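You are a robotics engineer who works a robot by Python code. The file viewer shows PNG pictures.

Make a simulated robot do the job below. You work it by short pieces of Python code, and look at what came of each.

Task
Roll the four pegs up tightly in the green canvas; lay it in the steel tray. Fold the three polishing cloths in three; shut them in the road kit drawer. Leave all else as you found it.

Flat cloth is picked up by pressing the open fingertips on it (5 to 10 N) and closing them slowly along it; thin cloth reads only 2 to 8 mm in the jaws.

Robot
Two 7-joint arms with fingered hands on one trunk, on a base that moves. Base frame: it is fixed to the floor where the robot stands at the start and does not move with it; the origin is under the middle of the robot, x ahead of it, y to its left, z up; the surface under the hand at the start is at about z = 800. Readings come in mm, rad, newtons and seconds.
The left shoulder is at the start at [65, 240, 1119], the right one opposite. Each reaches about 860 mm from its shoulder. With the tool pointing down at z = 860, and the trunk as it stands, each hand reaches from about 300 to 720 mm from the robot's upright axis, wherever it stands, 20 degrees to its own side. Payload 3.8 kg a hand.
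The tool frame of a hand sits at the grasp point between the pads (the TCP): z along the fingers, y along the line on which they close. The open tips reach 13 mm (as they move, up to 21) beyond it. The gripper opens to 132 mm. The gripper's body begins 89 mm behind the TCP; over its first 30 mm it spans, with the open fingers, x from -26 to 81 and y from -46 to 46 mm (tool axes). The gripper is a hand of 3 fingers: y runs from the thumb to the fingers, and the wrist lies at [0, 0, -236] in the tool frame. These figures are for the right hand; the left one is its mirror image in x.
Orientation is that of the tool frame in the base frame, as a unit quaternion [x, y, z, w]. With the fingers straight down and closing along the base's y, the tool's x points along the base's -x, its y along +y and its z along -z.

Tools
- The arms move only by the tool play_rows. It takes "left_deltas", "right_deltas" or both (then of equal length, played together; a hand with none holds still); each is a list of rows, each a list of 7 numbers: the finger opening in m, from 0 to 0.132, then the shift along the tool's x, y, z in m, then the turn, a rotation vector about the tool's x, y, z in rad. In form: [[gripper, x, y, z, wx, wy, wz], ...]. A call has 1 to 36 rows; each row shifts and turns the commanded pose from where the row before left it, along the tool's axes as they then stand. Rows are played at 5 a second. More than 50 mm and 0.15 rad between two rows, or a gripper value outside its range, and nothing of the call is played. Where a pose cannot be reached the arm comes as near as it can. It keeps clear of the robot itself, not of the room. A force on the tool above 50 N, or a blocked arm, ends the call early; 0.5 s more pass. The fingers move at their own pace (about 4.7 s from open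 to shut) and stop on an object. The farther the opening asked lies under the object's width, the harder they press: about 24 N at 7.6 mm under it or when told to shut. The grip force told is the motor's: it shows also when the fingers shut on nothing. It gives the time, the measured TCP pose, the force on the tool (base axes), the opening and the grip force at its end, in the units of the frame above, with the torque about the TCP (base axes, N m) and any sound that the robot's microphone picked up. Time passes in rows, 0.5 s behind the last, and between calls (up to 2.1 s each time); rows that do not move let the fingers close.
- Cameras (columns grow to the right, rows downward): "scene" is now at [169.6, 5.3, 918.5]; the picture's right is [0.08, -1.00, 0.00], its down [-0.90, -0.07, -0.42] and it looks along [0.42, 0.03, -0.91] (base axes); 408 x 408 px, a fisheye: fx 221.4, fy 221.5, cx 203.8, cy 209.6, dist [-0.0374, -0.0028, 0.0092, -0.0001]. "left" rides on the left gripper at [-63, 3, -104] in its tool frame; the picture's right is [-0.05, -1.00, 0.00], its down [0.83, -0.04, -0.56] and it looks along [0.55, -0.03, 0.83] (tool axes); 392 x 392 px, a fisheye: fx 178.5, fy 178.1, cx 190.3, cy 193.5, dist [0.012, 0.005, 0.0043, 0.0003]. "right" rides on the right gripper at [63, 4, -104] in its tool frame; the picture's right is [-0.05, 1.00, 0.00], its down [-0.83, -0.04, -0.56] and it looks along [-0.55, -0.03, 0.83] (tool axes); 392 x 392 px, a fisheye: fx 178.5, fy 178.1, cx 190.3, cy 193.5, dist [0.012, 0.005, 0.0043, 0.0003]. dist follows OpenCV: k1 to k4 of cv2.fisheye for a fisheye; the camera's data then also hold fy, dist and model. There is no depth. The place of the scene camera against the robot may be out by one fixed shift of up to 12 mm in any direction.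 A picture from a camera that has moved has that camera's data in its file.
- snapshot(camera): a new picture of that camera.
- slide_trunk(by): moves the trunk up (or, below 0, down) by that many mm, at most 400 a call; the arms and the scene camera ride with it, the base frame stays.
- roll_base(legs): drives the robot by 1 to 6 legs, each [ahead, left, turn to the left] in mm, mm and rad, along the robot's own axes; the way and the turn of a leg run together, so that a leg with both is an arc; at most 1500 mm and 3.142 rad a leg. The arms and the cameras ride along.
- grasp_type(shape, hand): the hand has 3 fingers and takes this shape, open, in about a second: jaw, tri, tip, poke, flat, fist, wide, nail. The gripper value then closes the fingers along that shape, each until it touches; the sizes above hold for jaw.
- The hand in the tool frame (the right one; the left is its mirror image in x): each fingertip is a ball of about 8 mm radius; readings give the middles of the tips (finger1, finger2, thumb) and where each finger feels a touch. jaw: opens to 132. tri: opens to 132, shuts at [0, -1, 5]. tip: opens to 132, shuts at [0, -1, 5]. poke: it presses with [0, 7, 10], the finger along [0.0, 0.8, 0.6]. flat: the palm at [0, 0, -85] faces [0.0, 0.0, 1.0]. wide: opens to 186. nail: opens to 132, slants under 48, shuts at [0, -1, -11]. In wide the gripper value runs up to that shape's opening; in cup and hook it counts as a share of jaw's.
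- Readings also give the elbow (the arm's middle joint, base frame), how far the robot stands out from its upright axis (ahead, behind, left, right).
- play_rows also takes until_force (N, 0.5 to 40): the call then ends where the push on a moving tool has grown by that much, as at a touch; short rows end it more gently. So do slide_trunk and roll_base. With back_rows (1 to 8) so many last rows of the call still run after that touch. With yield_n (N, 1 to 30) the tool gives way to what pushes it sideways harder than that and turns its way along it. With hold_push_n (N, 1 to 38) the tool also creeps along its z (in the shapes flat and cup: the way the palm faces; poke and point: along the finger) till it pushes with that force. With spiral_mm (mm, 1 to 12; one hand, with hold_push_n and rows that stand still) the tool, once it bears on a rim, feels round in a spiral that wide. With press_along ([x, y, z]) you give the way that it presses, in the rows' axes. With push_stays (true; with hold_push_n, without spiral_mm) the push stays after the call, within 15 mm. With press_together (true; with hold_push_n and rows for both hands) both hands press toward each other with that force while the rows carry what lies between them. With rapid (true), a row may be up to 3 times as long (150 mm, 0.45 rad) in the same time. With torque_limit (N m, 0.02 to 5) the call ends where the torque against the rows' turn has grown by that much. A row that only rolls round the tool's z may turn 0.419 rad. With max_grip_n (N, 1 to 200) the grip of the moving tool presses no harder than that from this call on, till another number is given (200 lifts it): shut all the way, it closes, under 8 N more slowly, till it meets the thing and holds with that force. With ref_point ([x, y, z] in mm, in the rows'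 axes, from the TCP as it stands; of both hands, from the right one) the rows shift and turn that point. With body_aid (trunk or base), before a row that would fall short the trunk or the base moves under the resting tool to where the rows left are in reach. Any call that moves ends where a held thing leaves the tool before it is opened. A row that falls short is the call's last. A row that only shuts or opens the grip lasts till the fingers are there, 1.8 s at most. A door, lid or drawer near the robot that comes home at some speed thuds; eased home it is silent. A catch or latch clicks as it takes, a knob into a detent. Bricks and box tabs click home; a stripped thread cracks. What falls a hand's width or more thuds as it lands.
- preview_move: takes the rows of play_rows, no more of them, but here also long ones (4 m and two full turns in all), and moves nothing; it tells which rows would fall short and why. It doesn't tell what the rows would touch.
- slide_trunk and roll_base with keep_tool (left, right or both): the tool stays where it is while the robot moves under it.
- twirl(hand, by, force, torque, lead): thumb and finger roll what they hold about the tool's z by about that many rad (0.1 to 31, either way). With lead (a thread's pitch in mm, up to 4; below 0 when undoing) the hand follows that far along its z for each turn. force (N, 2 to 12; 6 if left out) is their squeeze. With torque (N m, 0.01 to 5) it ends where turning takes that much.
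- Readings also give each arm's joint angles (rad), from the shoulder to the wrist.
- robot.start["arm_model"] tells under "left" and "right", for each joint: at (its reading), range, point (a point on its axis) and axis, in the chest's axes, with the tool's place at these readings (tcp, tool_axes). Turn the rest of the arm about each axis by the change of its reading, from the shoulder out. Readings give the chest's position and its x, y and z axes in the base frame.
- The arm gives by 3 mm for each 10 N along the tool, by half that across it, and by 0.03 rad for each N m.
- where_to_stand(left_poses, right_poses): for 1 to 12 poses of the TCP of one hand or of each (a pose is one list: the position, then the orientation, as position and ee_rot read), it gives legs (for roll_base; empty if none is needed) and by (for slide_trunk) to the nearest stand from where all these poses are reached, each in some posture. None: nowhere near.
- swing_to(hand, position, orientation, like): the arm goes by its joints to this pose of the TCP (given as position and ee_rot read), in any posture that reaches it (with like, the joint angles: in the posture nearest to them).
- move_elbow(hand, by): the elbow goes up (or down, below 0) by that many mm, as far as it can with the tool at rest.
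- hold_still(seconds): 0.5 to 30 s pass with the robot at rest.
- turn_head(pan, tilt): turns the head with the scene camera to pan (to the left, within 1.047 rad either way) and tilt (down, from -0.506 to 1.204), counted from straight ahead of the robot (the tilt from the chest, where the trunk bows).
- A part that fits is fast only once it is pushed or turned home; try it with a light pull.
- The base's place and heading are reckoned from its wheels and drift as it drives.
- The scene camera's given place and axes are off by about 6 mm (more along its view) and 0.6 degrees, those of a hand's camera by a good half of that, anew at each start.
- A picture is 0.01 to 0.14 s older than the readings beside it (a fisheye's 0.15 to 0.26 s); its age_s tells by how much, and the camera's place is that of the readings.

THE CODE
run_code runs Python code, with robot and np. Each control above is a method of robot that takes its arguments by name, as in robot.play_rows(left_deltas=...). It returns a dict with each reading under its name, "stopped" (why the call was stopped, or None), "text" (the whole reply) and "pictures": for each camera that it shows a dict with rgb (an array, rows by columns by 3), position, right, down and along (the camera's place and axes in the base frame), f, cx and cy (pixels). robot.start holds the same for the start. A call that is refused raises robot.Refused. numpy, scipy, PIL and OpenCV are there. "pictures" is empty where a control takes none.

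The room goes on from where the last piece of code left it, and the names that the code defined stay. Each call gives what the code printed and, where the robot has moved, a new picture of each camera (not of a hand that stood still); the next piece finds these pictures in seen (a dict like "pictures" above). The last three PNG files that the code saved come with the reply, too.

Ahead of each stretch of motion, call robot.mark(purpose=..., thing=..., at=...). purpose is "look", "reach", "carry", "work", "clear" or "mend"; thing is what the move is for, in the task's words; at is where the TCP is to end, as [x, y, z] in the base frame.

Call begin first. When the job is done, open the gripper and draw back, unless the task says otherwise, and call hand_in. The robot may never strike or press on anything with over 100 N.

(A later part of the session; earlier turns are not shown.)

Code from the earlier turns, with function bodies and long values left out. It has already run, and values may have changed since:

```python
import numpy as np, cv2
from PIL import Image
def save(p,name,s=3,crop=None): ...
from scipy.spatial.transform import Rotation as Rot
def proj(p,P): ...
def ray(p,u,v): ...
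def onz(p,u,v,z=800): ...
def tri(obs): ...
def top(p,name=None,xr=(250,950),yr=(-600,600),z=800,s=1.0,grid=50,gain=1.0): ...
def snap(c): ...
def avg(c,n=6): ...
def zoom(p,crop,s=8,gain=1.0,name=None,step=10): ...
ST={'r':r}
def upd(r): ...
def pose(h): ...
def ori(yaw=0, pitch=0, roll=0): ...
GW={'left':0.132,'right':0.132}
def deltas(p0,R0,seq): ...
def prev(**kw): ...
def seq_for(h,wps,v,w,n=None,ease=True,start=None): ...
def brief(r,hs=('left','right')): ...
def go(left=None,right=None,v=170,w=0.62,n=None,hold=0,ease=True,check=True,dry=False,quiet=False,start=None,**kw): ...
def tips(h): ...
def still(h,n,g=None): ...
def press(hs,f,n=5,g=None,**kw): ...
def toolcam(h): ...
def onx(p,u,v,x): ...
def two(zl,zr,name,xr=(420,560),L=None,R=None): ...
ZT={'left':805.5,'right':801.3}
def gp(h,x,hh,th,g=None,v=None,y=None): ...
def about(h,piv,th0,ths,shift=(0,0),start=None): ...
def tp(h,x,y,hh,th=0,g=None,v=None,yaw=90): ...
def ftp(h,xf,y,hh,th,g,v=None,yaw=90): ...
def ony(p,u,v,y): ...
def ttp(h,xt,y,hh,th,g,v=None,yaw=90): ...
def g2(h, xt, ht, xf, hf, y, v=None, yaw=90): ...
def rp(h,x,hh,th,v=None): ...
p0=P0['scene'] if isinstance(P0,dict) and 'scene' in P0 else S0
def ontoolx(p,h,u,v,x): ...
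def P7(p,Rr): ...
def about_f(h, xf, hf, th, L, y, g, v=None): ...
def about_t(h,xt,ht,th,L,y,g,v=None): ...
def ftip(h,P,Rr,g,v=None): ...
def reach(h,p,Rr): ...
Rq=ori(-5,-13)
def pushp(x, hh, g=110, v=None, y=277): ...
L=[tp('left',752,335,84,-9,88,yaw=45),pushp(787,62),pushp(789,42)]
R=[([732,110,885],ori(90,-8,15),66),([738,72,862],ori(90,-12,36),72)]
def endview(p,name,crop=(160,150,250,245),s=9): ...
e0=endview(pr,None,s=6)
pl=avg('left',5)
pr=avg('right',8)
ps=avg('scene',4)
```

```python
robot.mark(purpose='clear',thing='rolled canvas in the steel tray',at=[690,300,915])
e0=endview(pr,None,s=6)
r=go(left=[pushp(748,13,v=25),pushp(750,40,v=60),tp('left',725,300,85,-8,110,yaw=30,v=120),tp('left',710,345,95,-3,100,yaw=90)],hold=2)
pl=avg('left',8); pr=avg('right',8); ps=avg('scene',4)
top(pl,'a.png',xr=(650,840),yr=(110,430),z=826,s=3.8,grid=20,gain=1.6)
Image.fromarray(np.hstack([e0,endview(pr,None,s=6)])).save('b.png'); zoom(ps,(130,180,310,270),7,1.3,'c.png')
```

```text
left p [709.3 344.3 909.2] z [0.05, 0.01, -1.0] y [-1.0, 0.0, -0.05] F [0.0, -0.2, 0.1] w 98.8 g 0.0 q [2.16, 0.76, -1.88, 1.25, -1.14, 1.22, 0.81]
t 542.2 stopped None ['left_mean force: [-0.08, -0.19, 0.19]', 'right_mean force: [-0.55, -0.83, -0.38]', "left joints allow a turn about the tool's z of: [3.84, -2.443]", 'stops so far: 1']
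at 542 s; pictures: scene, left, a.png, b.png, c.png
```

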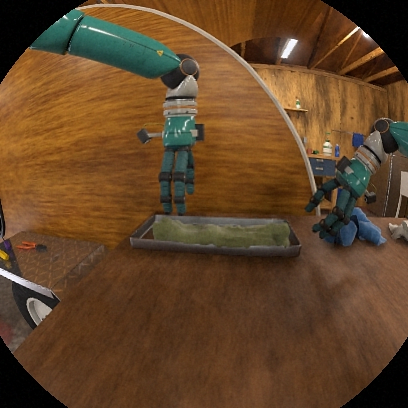

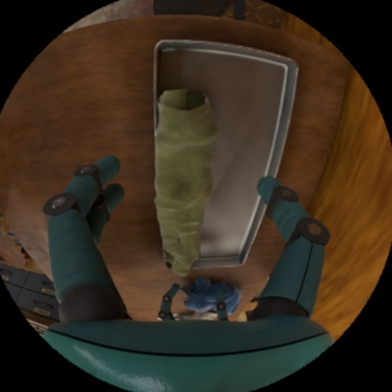

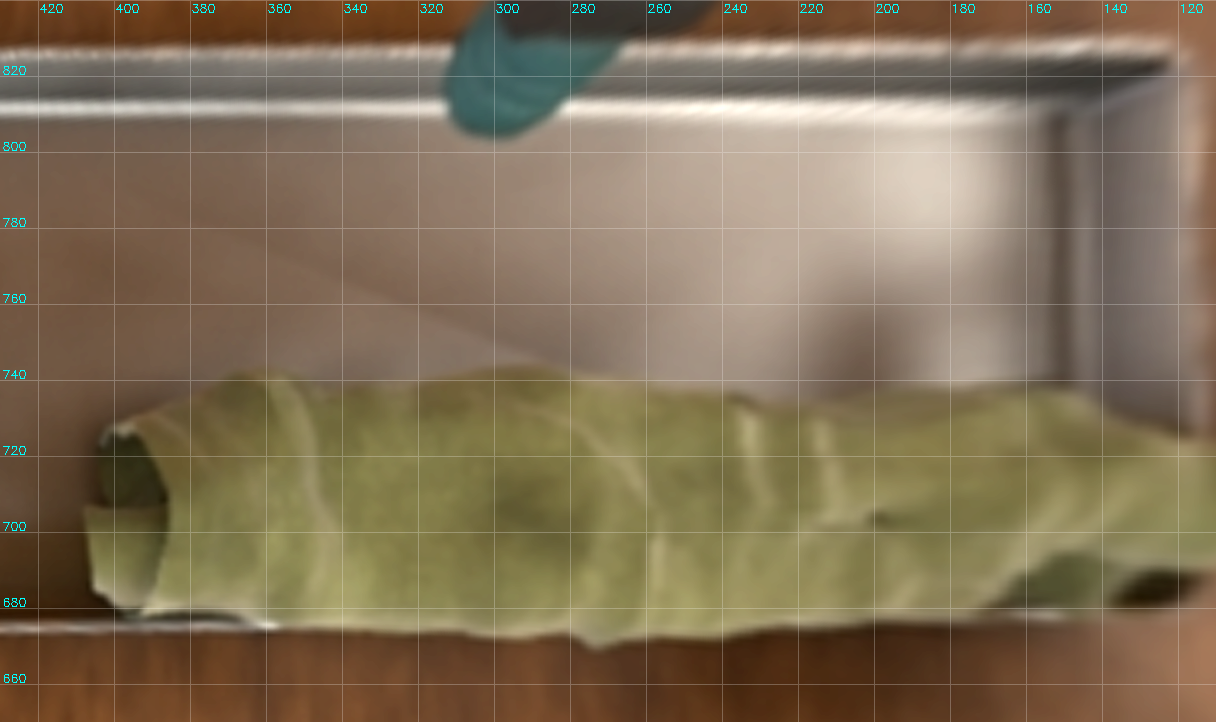

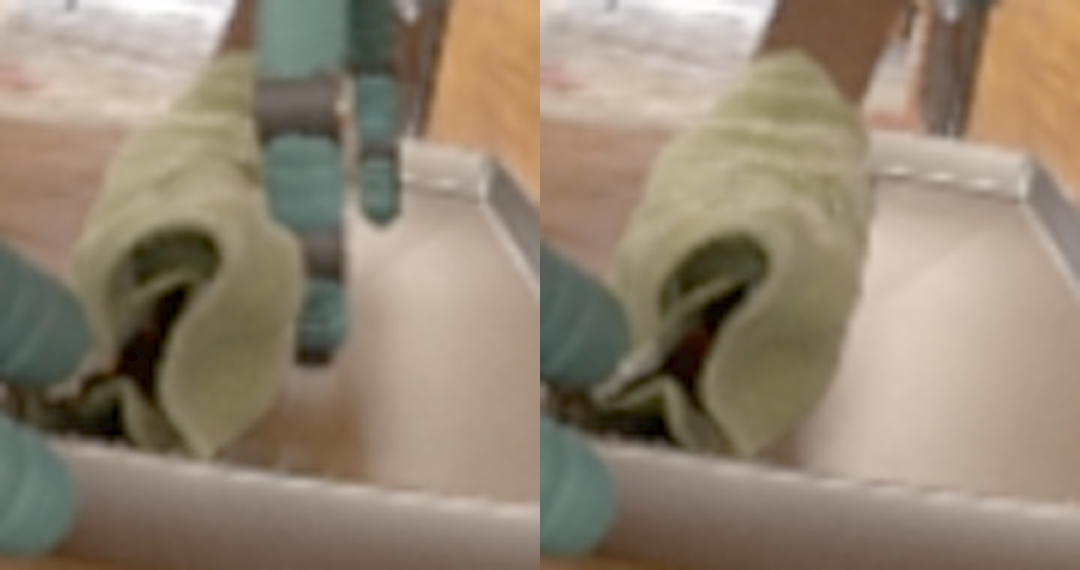

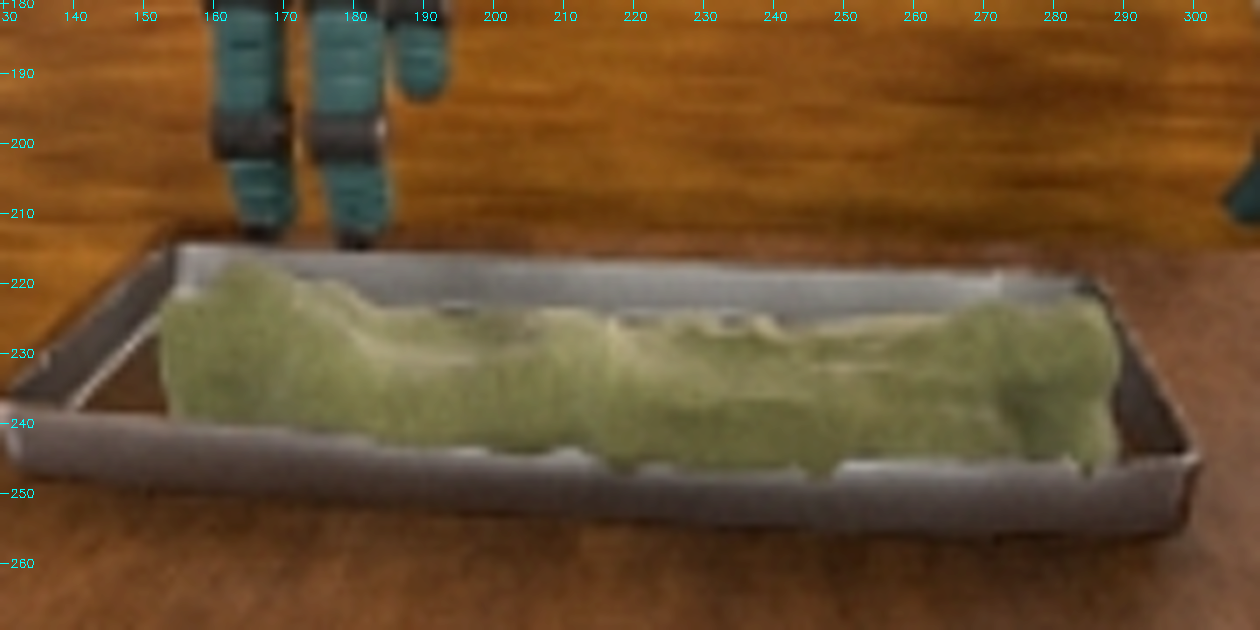

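```python
pl=avg('left',12); ps=avg('scene',12)
zoom(pl,(135,75,235,290),5,1.8,'a.png'); zoom(ps,(170,215,300,260),9,1.4,'c.png')
for u,v in ((156,150),(155,200),(157,215),(160,230)):
    print([np.round(onz(pl,u,v,z),0).tolist() for z in (826,835,845)])
for u,v in ((217,135),(213,160),(212,185),(204,215),(200,240)):
    print([np.round(onz(pl,u,v,z),0).tolist() for z in (818,826,835)])
print(pl['position'])
```

```text
[[676.0, 341.0, 826.0], [677.0, 344.0, 835.0], [679.0, 347.0, 845.0]]
[[672.0, 273.0, 826.0], [673.0, 279.0, 835.0], [675.0, 286.0, 845.0]]
[[673.0, 247.0, 826.0], [674.0, 255.0, 835.0], [676.0, 263.0, 845.0]]
[[675.0, 218.0, 826.0], [677.0, 227.0, 835.0], [678.0, 237.0, 845.0]]
[[744.0, 358.0, 818.0], [742.0, 360.0, 826.0], [740.0, 362.0, 835.0]]
[[742.0, 327.0, 818.0], [741.0, 330.0, 826.0], [739.0, 334.0, 835.0]]
[[745.0, 292.0, 818.0], [743.0, 297.0, 826.0], [741.0, 302.0, 835.0]]
[[739.0, 241.0, 818.0], [738.0, 248.0, 826.0], [736.0, 256.0, 835.0]]
[[738.0, 187.0, 818.0], [737.0, 196.0, 826.0], [735.0, 206.0, 835.0]]
[ 701.2  407.4 1013.3]
at 542 s; pictures: a.png, c.png
```

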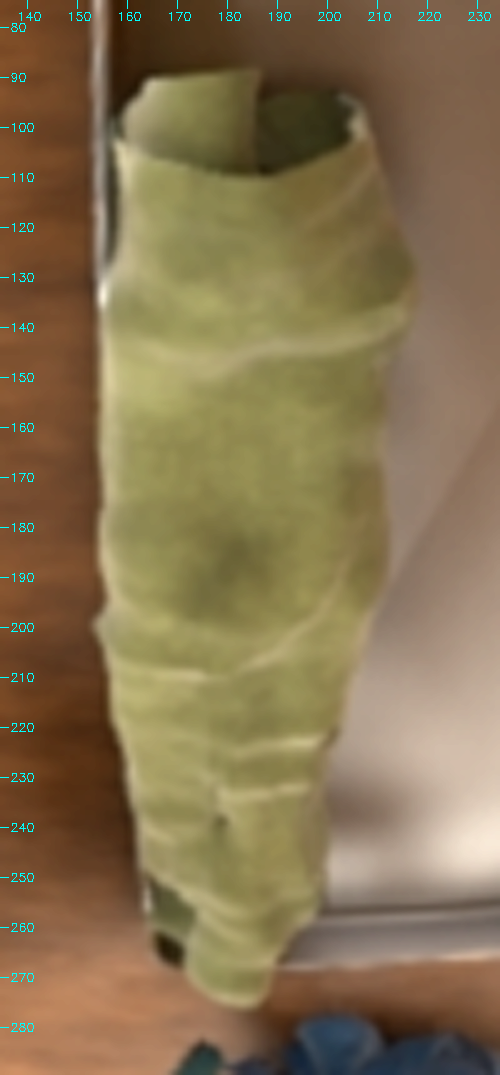

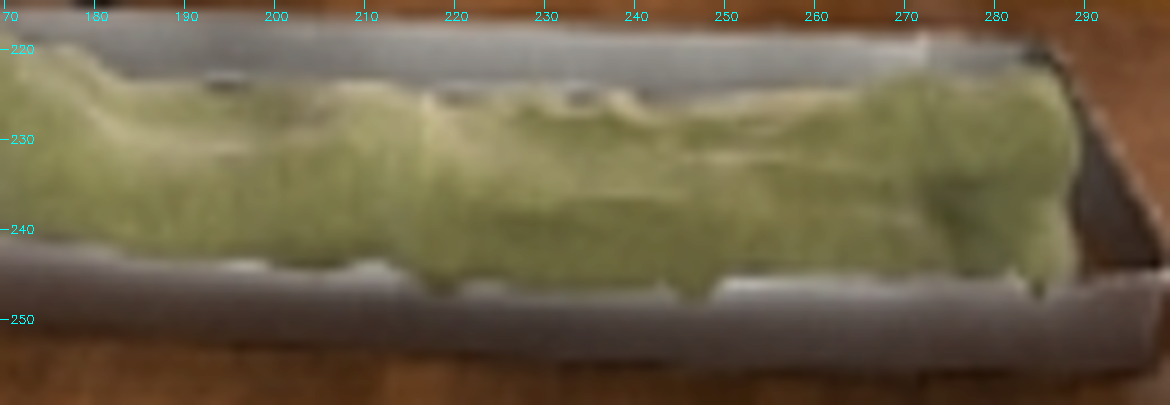

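```python
ZT['left']=805.5; ZT['right']=801.3
robot.mark(purpose='reach',thing='blue polishing cloth',at=[740,10,960])
r=upd(robot.turn_head(pan=-0.62,tilt=0.36))
r=go(right=[([738,50,915],ori(90,-12,16),60),([742,10,960],ori(90,-12,0),70)],left=[([640,350,950],ori(90,0),70),([580,330,960],ori(90,0),50)],hold=1)
pr=avg('right',8); ps=avg('scene',8)
save(pr,'r.png',2.6); save(ps,'s.png',2.6)
top(pr,'a.png',xr=(600,900),yr=(-420,80),z=815,s=2.6,grid=20,gain=1.1)
```

```text
left p [580.4 330.6 959.9] z [0.0, -0.01, -1.0] y [-1.0, -0.0, -0.0] F [0.0, 0.2, -0.1] w 50.1 g 0.2 q [2.38, 0.96, -1.91, 1.8, -1.11, 1.19, 1.13]
right p [742.2   9.4 959.6] z [0.21, 0.01, -0.98] y [-0.98, -0.01, -0.21] F [-0.2, -0.6, -0.1] w 69.2 g 0.1 q [1.7, 0.98, -1.0, 1.35, 1.39, -1.6, -2.43]
t 545.9 stopped None ["left joints allow a turn about the tool's z of: [4.189, -2.269]", "right joints allow a turn about the tool's z of: [5.585, -0.524]", 'stops so far: 1']
at 546 s; pictures: scene, right, left, r.png, s.png, a.png
```

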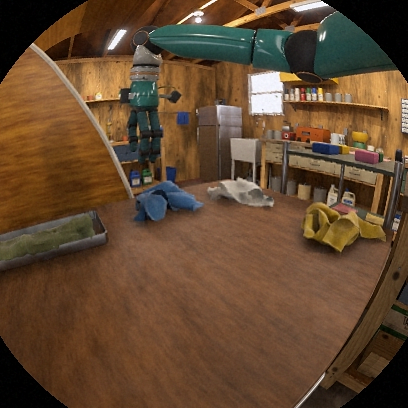

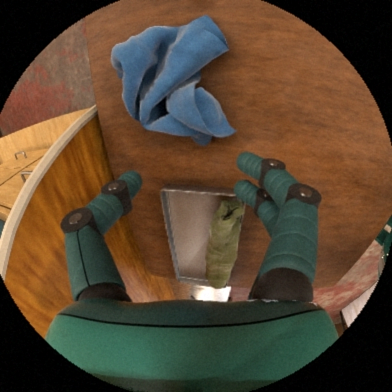

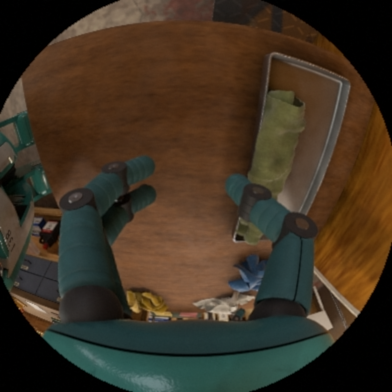

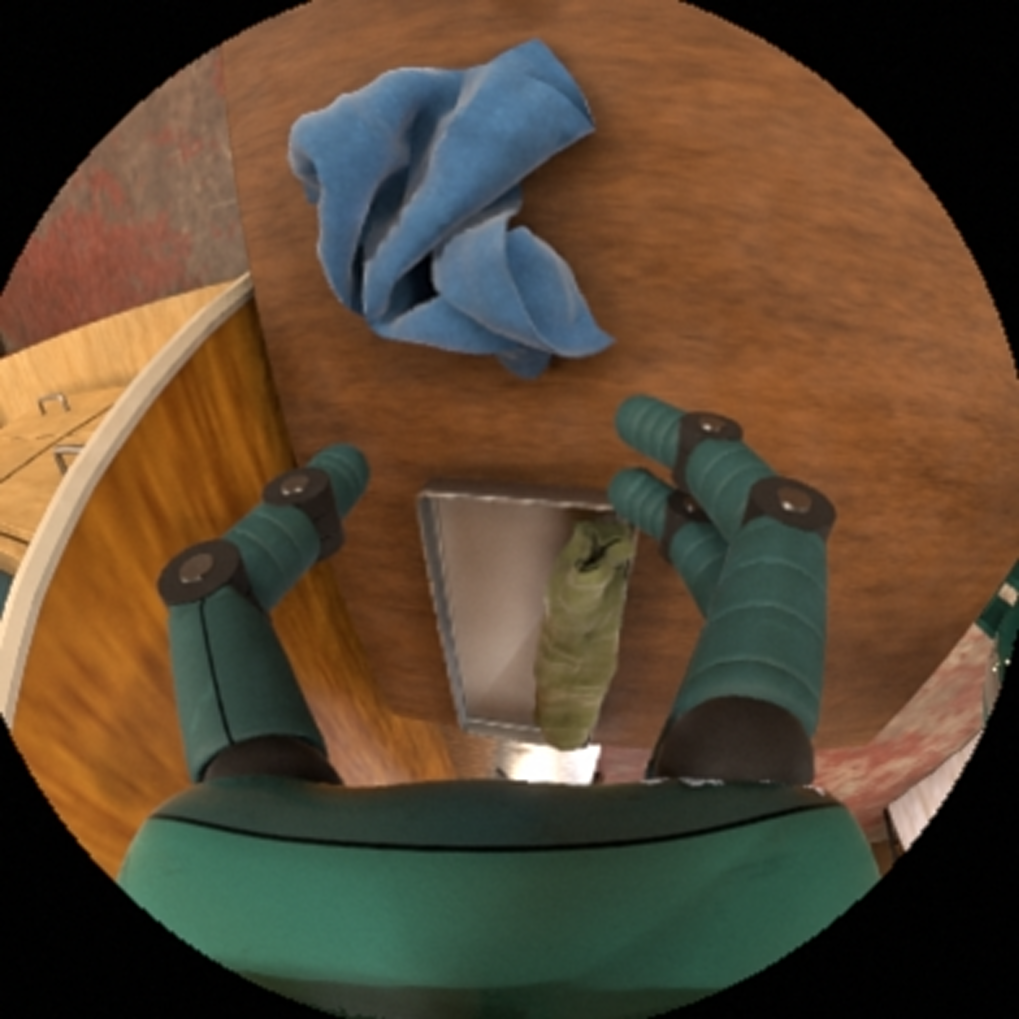

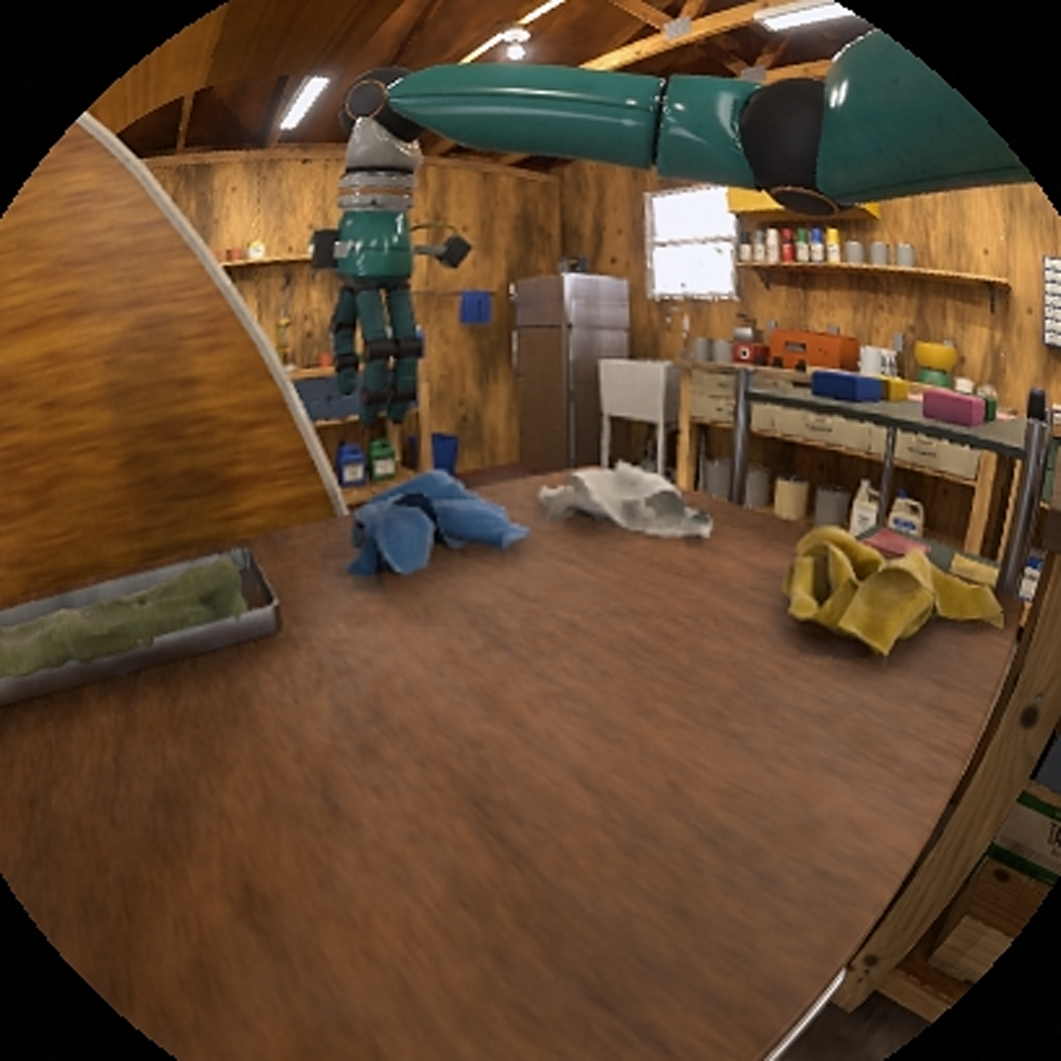

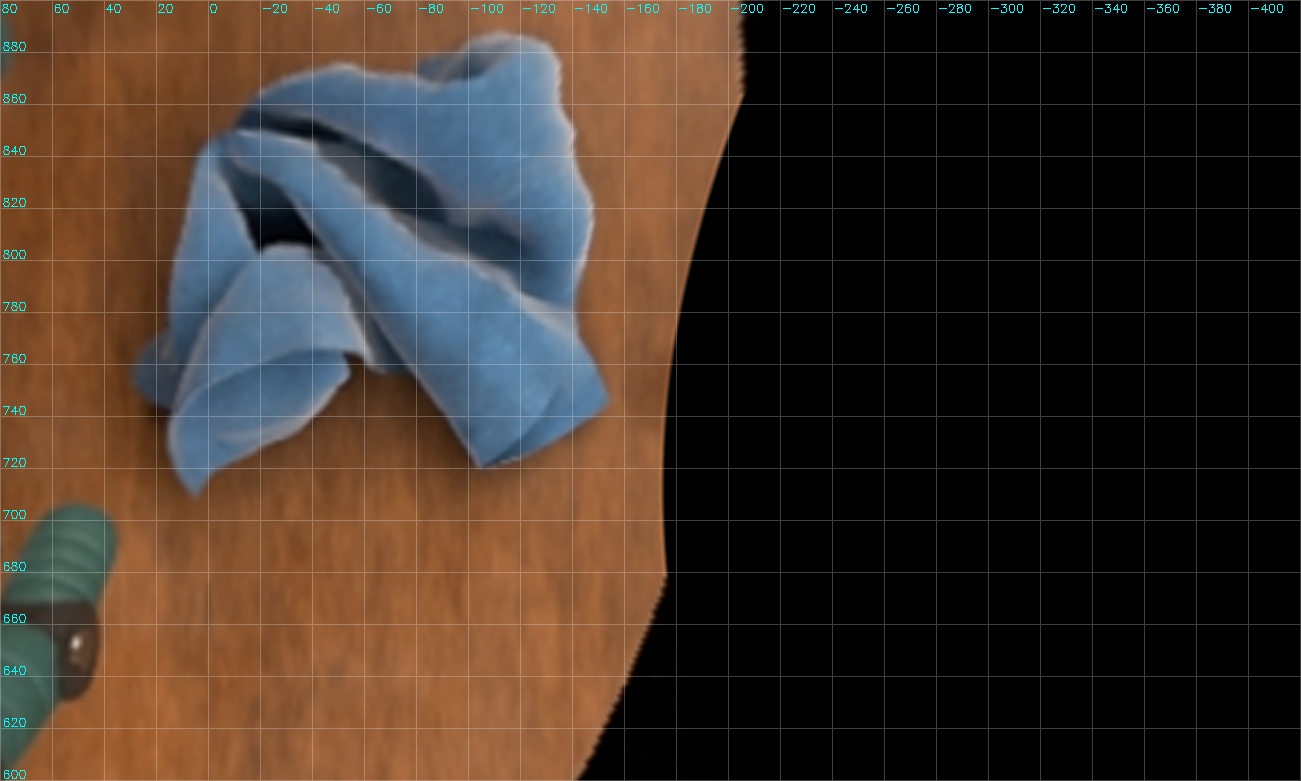

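```python
pr=avg('right',16); ps=avg('scene',16)
zoom(pr,(100,5,250,155),7,1.15,'a.png'); zoom(ps,(125,172,215,230),12,1.3,'b.png'); zoom(ps,(195,168,400,262),6,1.2,'c.png')
```

```text
at 546 s; pictures: a.png, b.png, c.png
```

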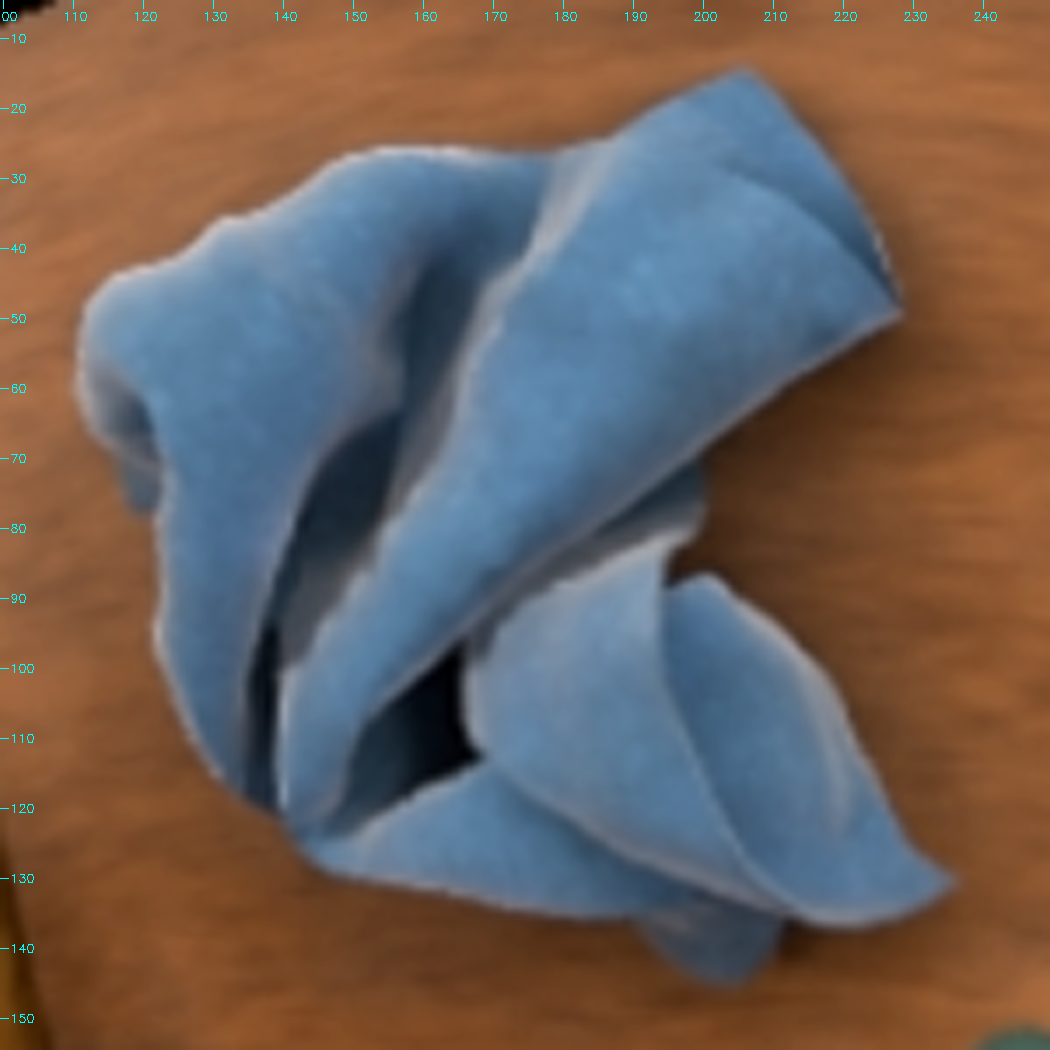

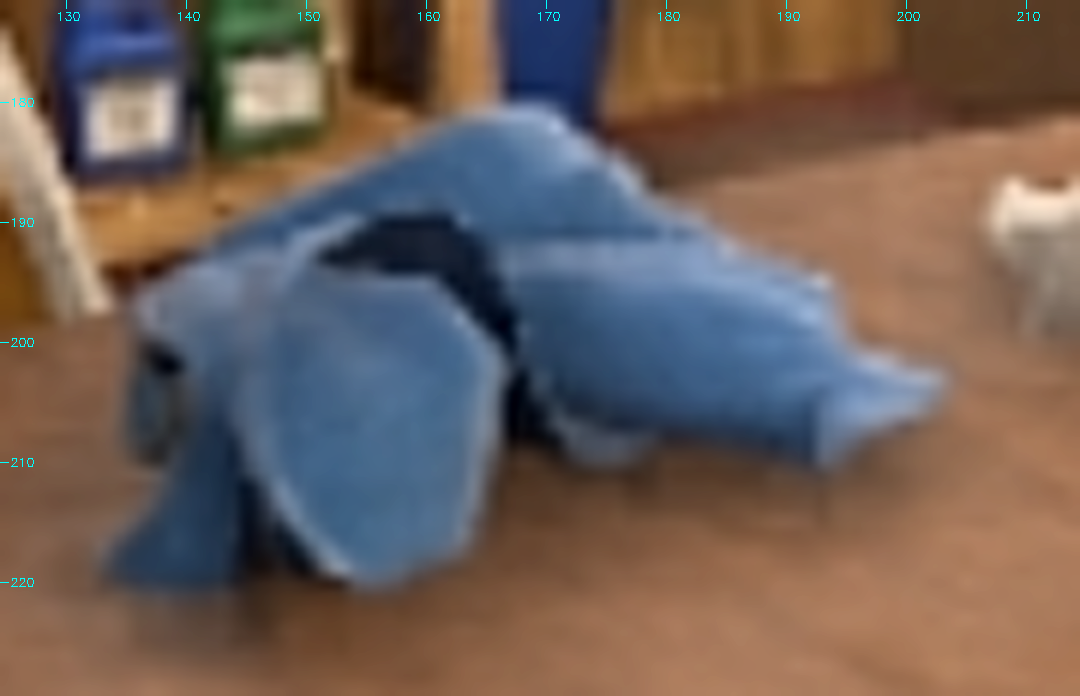

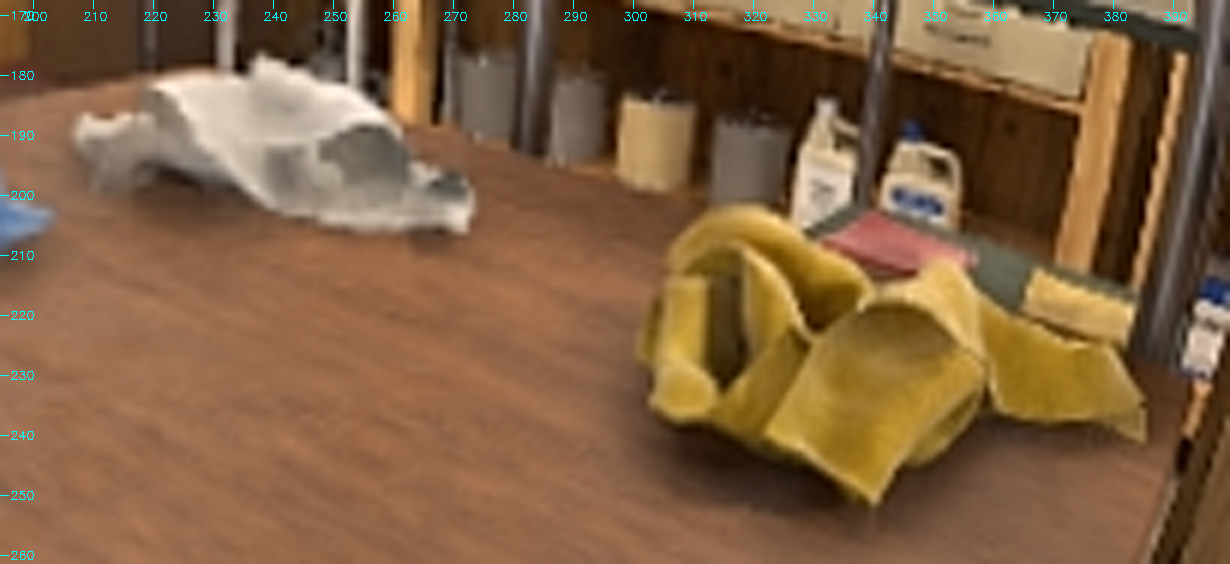

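```python
def T2(pa,a,pb,b):
    oa,ob=pa['position'],pb['position']; da,db=ray(pa,*a),ray(pb,*b)
    A=np.array([da,-db]).T; t=np.linalg.lstsq(A,ob-oa,rcond=None)[0]
    P,Q=oa+t[0]*da,ob+t[1]*db
    return np.round((P+Q)/2,1),round(float(np.linalg.norm(P-Q)),1)
print('K1',T2(pr,(235.5,130.5),ps,(155,220)),onz(pr,235.5,130.5,804))
print('K2',T2(pr,(205,14.5),ps,(203,203)),onz(pr,205,14.5,804))
print('fold',T2(pr,(228,49),ps,(193.5,210.5)))
print('wheel',onz(p0,313,269,40),'table leg R',onz(p0,296,267,0),'bench corner',onz(p0,310,283,450),onz(p0,310,283,300))
for y in (-430,-460,-490):
    print(y,'near post top',np.round(ony(ps,399,151,y)),'low',np.round(ony(ps,386,226,y)),'far post top',np.round(ony(ps,286,142,y)),'box',np.round(ony(ps,365,150,y-60)))
print(ST['r']['right_elbow'],ST['r']['left_elbow'])
```

```text
K1 (array([709. ,   4.8, 809.8]), 3.8) [709.6   7.9 804. ]
K2 (array([ 749.1, -155.2,  806.1]), 5.1) [ 748.2 -158.5  804. ]
fold (array([ 721.1, -105.8,  803.8]), 2.6)
wheel [ 327.8 -459.7   40. ] table leg R [ 345.2 -392.1    0. ] bench corner [ 220.9 -233.6  450. ] [ 237.3 -310.   300. ]
-430 near post top [ 333. -430. 1003.] low [ 330. -430.  810.] far post top [ 691. -430.  971.] box [ 444. -490.  985.]
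-460 near post top [ 335. -460. 1003.] low [ 332. -460.  801.] far post top [ 711. -460.  970.] box [ 450. -520.  985.]
-490 near post top [ 337. -490. 1004.] low [ 334. -490.  791.] far post top [ 731. -490.  969.] box [ 457. -550.  984.]
[456.1, -167.1, 1136.1] [436.8, 576.2, 1294.0]
at 546 s; pictures: none, as the robot has not moved
```

```python
robot.mark(purpose='reach',thing='two corners of the blue polishing cloth',at=[742,-212,960])
r=upd(robot.move_elbow(hand='right',by=110)); print(r['right_elbow'],r['right_joint angles'])
r=upd(robot.roll_base(legs=[[0,-222,0]])); brief(r); print(r['text'].split('robot x')[1][:40],r['right_elbow'])
r=upd(robot.turn_head(pan=0.0,tilt=0.33))
pr=avg('right',8); ps=avg('scene',8); pl=avg('left',6)
save(ps,'s.png',2.6)
top(pr,'a.png',xr=(590,900),yr=(-430,80),z=810,s=2.5,grid=20,gain=1.1)
```

```text
[444.8, -147.9, 1245.9] [2.175, 1.037, -1.852, 1.353, 1.871, -1.173, -2.452]
left p [580.6 116.  960. ] z [0.0, -0.0, -1.0] y [-1.0, -0.0, -0.0] F [-0.1, 0.2, 0.2] w 50.1 g 0.2 q [2.37, 0.96, -1.91, 1.8, -1.11, 1.18, 1.13]
right p [ 743.1 -204.7  960. ] z [0.21, 0.0, -0.98] y [-0.98, -0.01, -0.21] F [-0.4, -0.2, 0.1] w 69.2 g 0.1 q [2.17, 1.04, -1.85, 1.35, 1.87, -1.18, -2.45]
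t 550.3 stopped None ['stops so far: 1']
, y, heading: [107.0, 9.1, 0.005]
stands [445.9, -365.0, 1245.9]
at 552 s; pictures: scene, right, left, s.png, a.png
```

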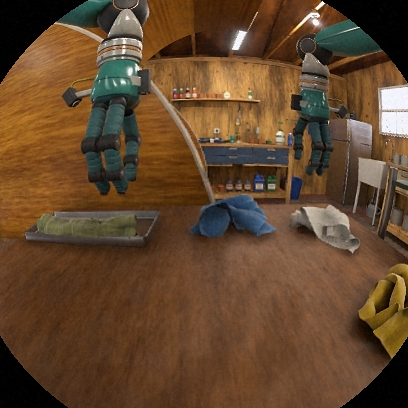

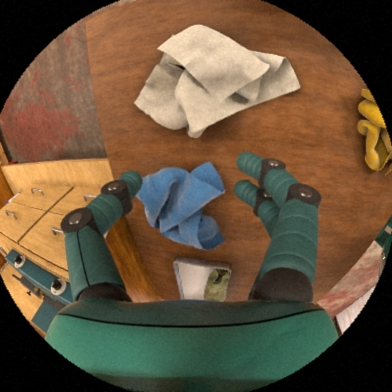

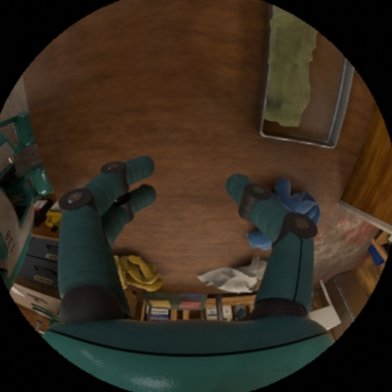

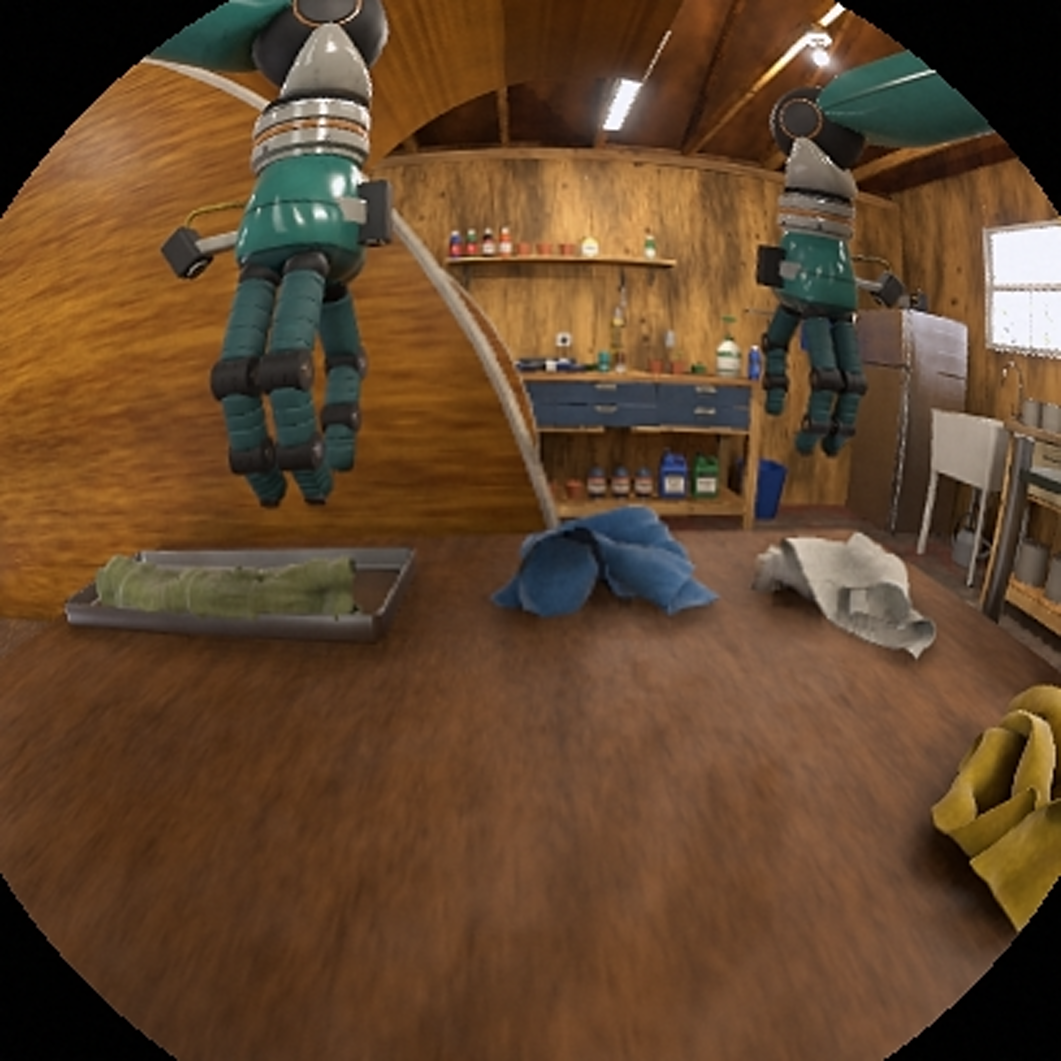

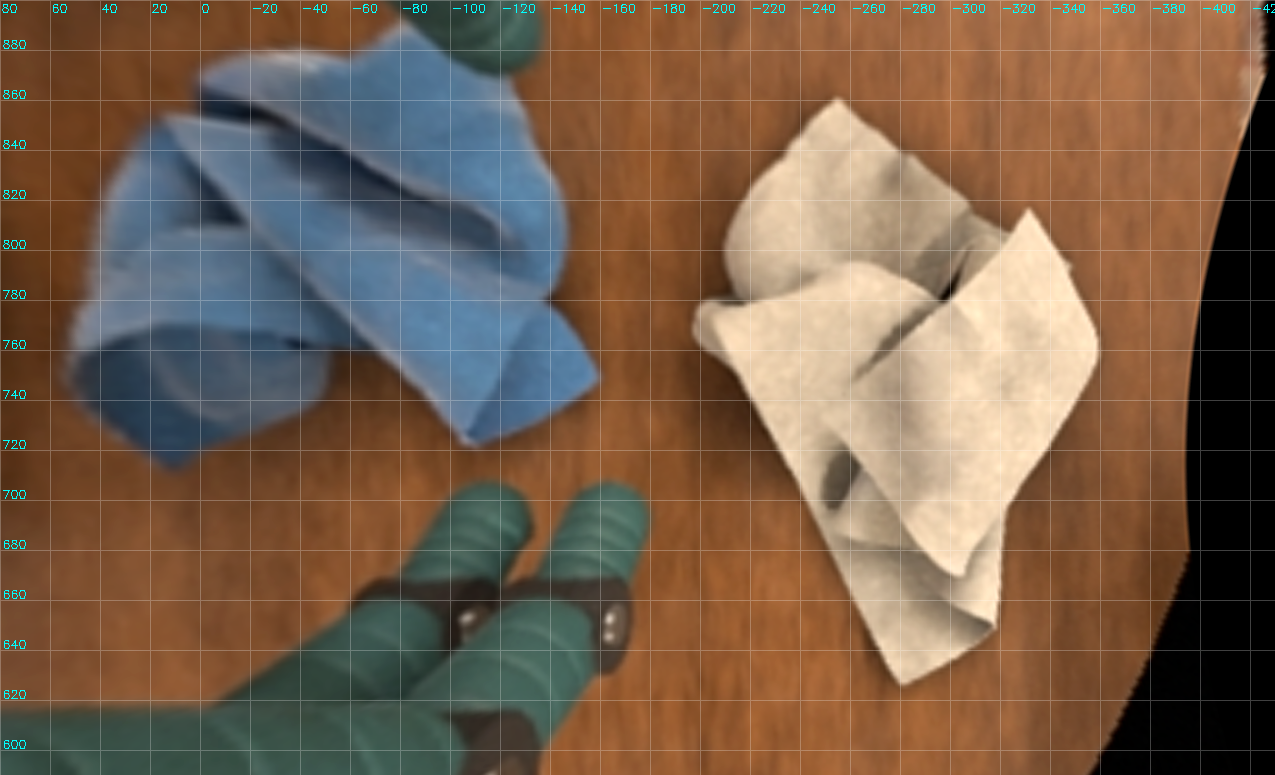

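```python
PW=dict(pr); PWS=dict(ps)
def ori2(yaw,a=0,b=0):
    # a: lean of the tool z toward tool x; b: turn about tool x (b>0: fingers side lower)
    return ori(yaw)*Rot.from_euler('y',a,degrees=True)*Rot.from_euler('x',b,degrees=True)
def wp(h,x,y,hh,Rr,g=None,v=None):
    p=np.array([x,y,ZT[h]+hh])-Rr.apply([0,0,4.5])
    return (p,Rr,g) if v is None else (p,Rr,g,v)
RL=ori2(150,9)
L=[wp('left',660,62,125,ori2(122,6),40),wp('left',718,12,62,RL,32)]
R=[wp('right',748,-170,100,ori(90,-5),40),wp('right',753,-140,48,ori(90,0),24)]
go(left=L+[wp('left',724,8,9,RL,32)],right=R+[wp('right',753,-140,9,ori(90,0),24)],dry=True)
robot.mark(purpose='reach',thing='two corners of the blue polishing cloth',at=[718,12,870])
r=go(left=L,right=R,hold=1); print(r['right_elbow'])
pr=avg('right',6); pl=avg('left',6)
a=top(pl,None,xr=(680,790),yr=(-60,60),z=812,s=5,grid=10,gain=1.6); b=top(pr,None,xr=(700,810),yr=(-190,-70),z=805,s=5,grid=10,gain=1.1)
Image.fromarray(np.hstack([a,b])).save('a.png')
a=zoom(pl,(120,110,270,260),4,1.6); b=zoom(pr,(110,100,260,250),4,1.1); Image.fromarray(np.hstack([a,b])).save('b.png')
```

```text
PREVIEW n=13: every row is in reach
left p [717.4  12.5 871.9] z [0.14, -0.08, -0.99] y [-0.5, -0.86, 0.0] F [-0.1, -0.3, 0.0] w 30.8 g 0.0 q [2.18, 0.49, -2.0, 1.12, -1.04, 0.99, 1.95]
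right p [ 752.6 -139.6  853.7] z [-0.0, 0.0, -1.0] y [-1.0, -0.0, 0.0] F [-0.1, -0.3, -0.2] w 24.1 g 0.1 q [1.97, 0.67, -1.82, 0.89, 2.0, -1.28, -2.58]
t 554.4 stopped None ["left joints allow a turn about the tool's z of: [5.061, -1.396]", "right joints allow a turn about the tool's z of: [5.76, -0.349]", 'stops so far: 1']
[495.0, -271.0, 1165.0]
at 554 s; pictures: scene, right, left, a.png, b.png
```

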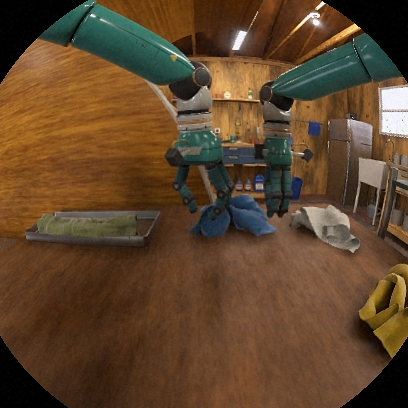

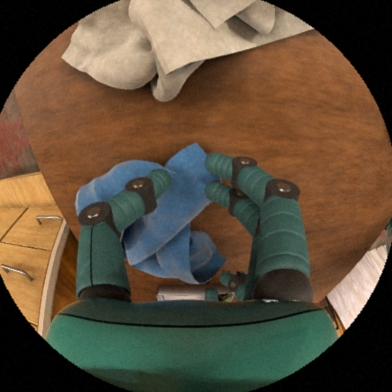

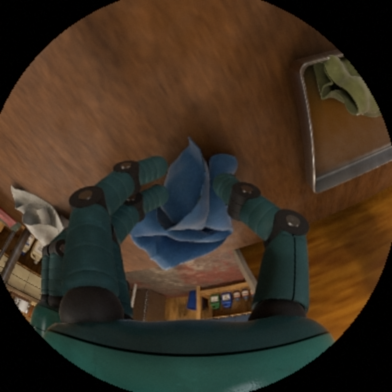

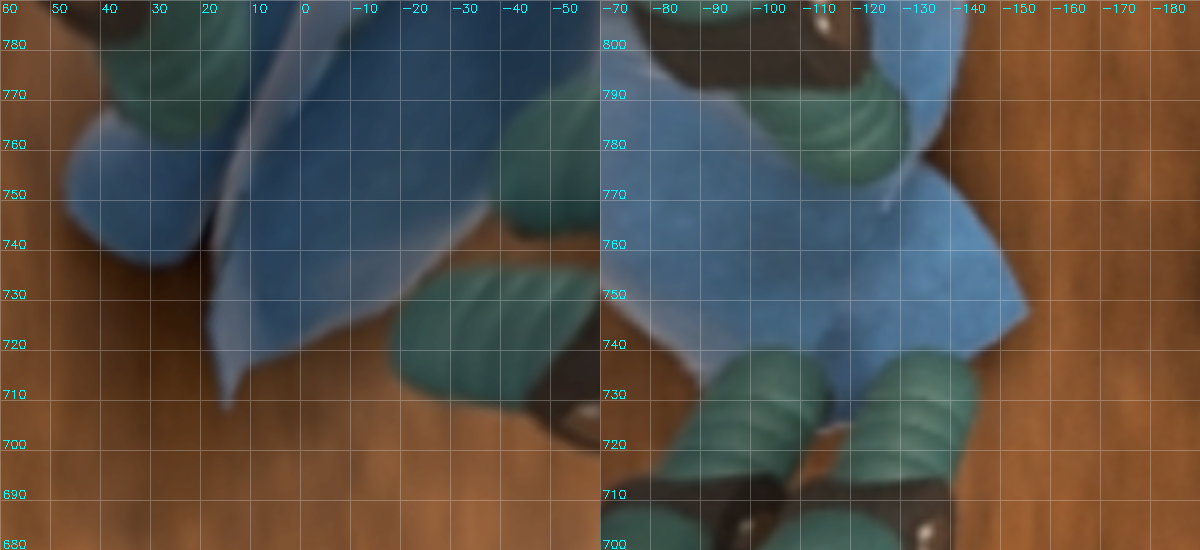

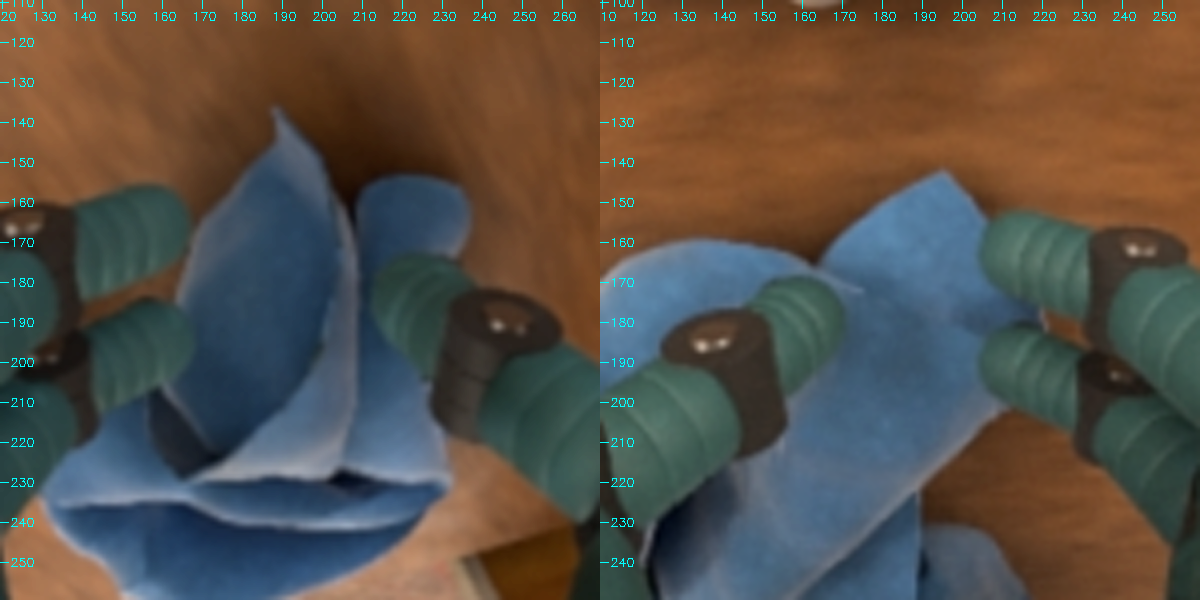

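```python
robot.mark(purpose='reach',thing='two corners of the blue polishing cloth',at=[723,6,821])
r=go(left=[wp('left',720,8,36,RL,28),wp('left',724,5,14.5,RL,27,45)],right=[wp('right',753,-138,28,ori(90,0),24),wp('right',753,-137,11.5,ori(90,0.3),24,40)],v=70,quiet=True)
r=press(('left','right'),5,5)
print(tips('left'),tips('right'))
rl=[[g,0,0,0,0,0,0] for g in (0.022,0.017,0.012,0,0)]
r=upd(robot.play_rows(left_deltas=rl,right_deltas=[[min(g,0.02),0,0,0,0,0,0] for g in (0.022,0.016,0.012,0,0)],hold_push_n=6,max_grip_n=12)); brief(r); GW['left']=GW['right']=0
print(tips('left'),tips('right'))
pl=avg('left',3); pr=avg('right',3)
a=zoom(pl,(120,110,270,260),4,1.6); b=zoom(pr,(110,100,260,250),4,1.1); Image.fromarray(np.hstack([a,b])).save('b.png')
```

```text
left p [723.2   4.2 821.7] z [0.13, -0.08, -0.99] y [-0.5, -0.87, 0.0] F [-1.1, -1.2, 6.1] w 28.0 g 0.2 q [2.08, 0.4, -2.01, 1.01, -1.06, 0.96, 1.93]
right p [ 753.1 -137.1  814.9] z [-0.0, 0.0, -1.0] y [-1.0, -0.0, 0.0] F [-0.2, -1.6, 5.9] w 23.8 g 0.0 q [1.9, 0.62, -1.8, 0.84, 1.97, -1.24, -2.6]
t 557.6 stopped None ['left_mean force: [-0.46, -0.95, 3.59]', 'left_touch: [[-16.3, 19.3, 14.7], -, -]', 'right_mean force: [-0.22, -0.94, 3.31]', 'right_touch: [-, -, [3.2, -23.9, 15.4]]', "left joints allow a turn about the tool's z of: [4.887, -1.396]", "right joints allow a turn about the tool's z of: [5.76, -0.349]", 'stops so far: 1']
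[[702.9  -8.4 814.7]
 [723.8 -19.  818.2]
 [734.9  23.4 817.4]] [[ 733.1 -149.9  810.1]
 [ 733.3 -124.5  809.8]
 [ 773.3 -137.   810.6]]
left p [722.8   3.5 819.3] z [0.13, -0.08, -0.99] y [-0.5, -0.87, 0.0] F [-1.2, -2.5, 6.0] w 6.2 g 12.1 q [2.08, 0.4, -2.01, 1.0, -1.06, 0.95, 1.94]
right p [ 753.1 -136.8  812.2] z [-0.0, 0.0, -1.0] y [-1.0, -0.0, 0.0] F [-1.3, -0.9, 5.7] w 5.9 g 12.4 q [1.89, 0.62, -1.8, 0.83, 1.96, -1.23, -2.6]
t 560.7 stopped None ['left_mean force: [-0.68, -1.35, 5.53]', 'left_touch: [[-16.0, 3.7, 10.7], -, -]', 'right_mean force: [-0.88, -0.68, 5.77]', 'right_touch: [[15.4, 4.7, 11.9], -, -]', "left joints allow a turn about the tool's z of: [4.887, -1.396]", "right joints allow a turn about the tool's z of: [5.76, -0.349]", 'stops so far: 1']
[[710.7   4.2 814.6]
 [729.7 -10.2 818. ]
 [725.4   8.4 818. ]] [[ 746.8 -149.2  809.5]
 [ 746.4 -124.2  808.9]
 [ 758.  -137.1  811.3]]
at 561 s; pictures: scene, right, left, b.png
```

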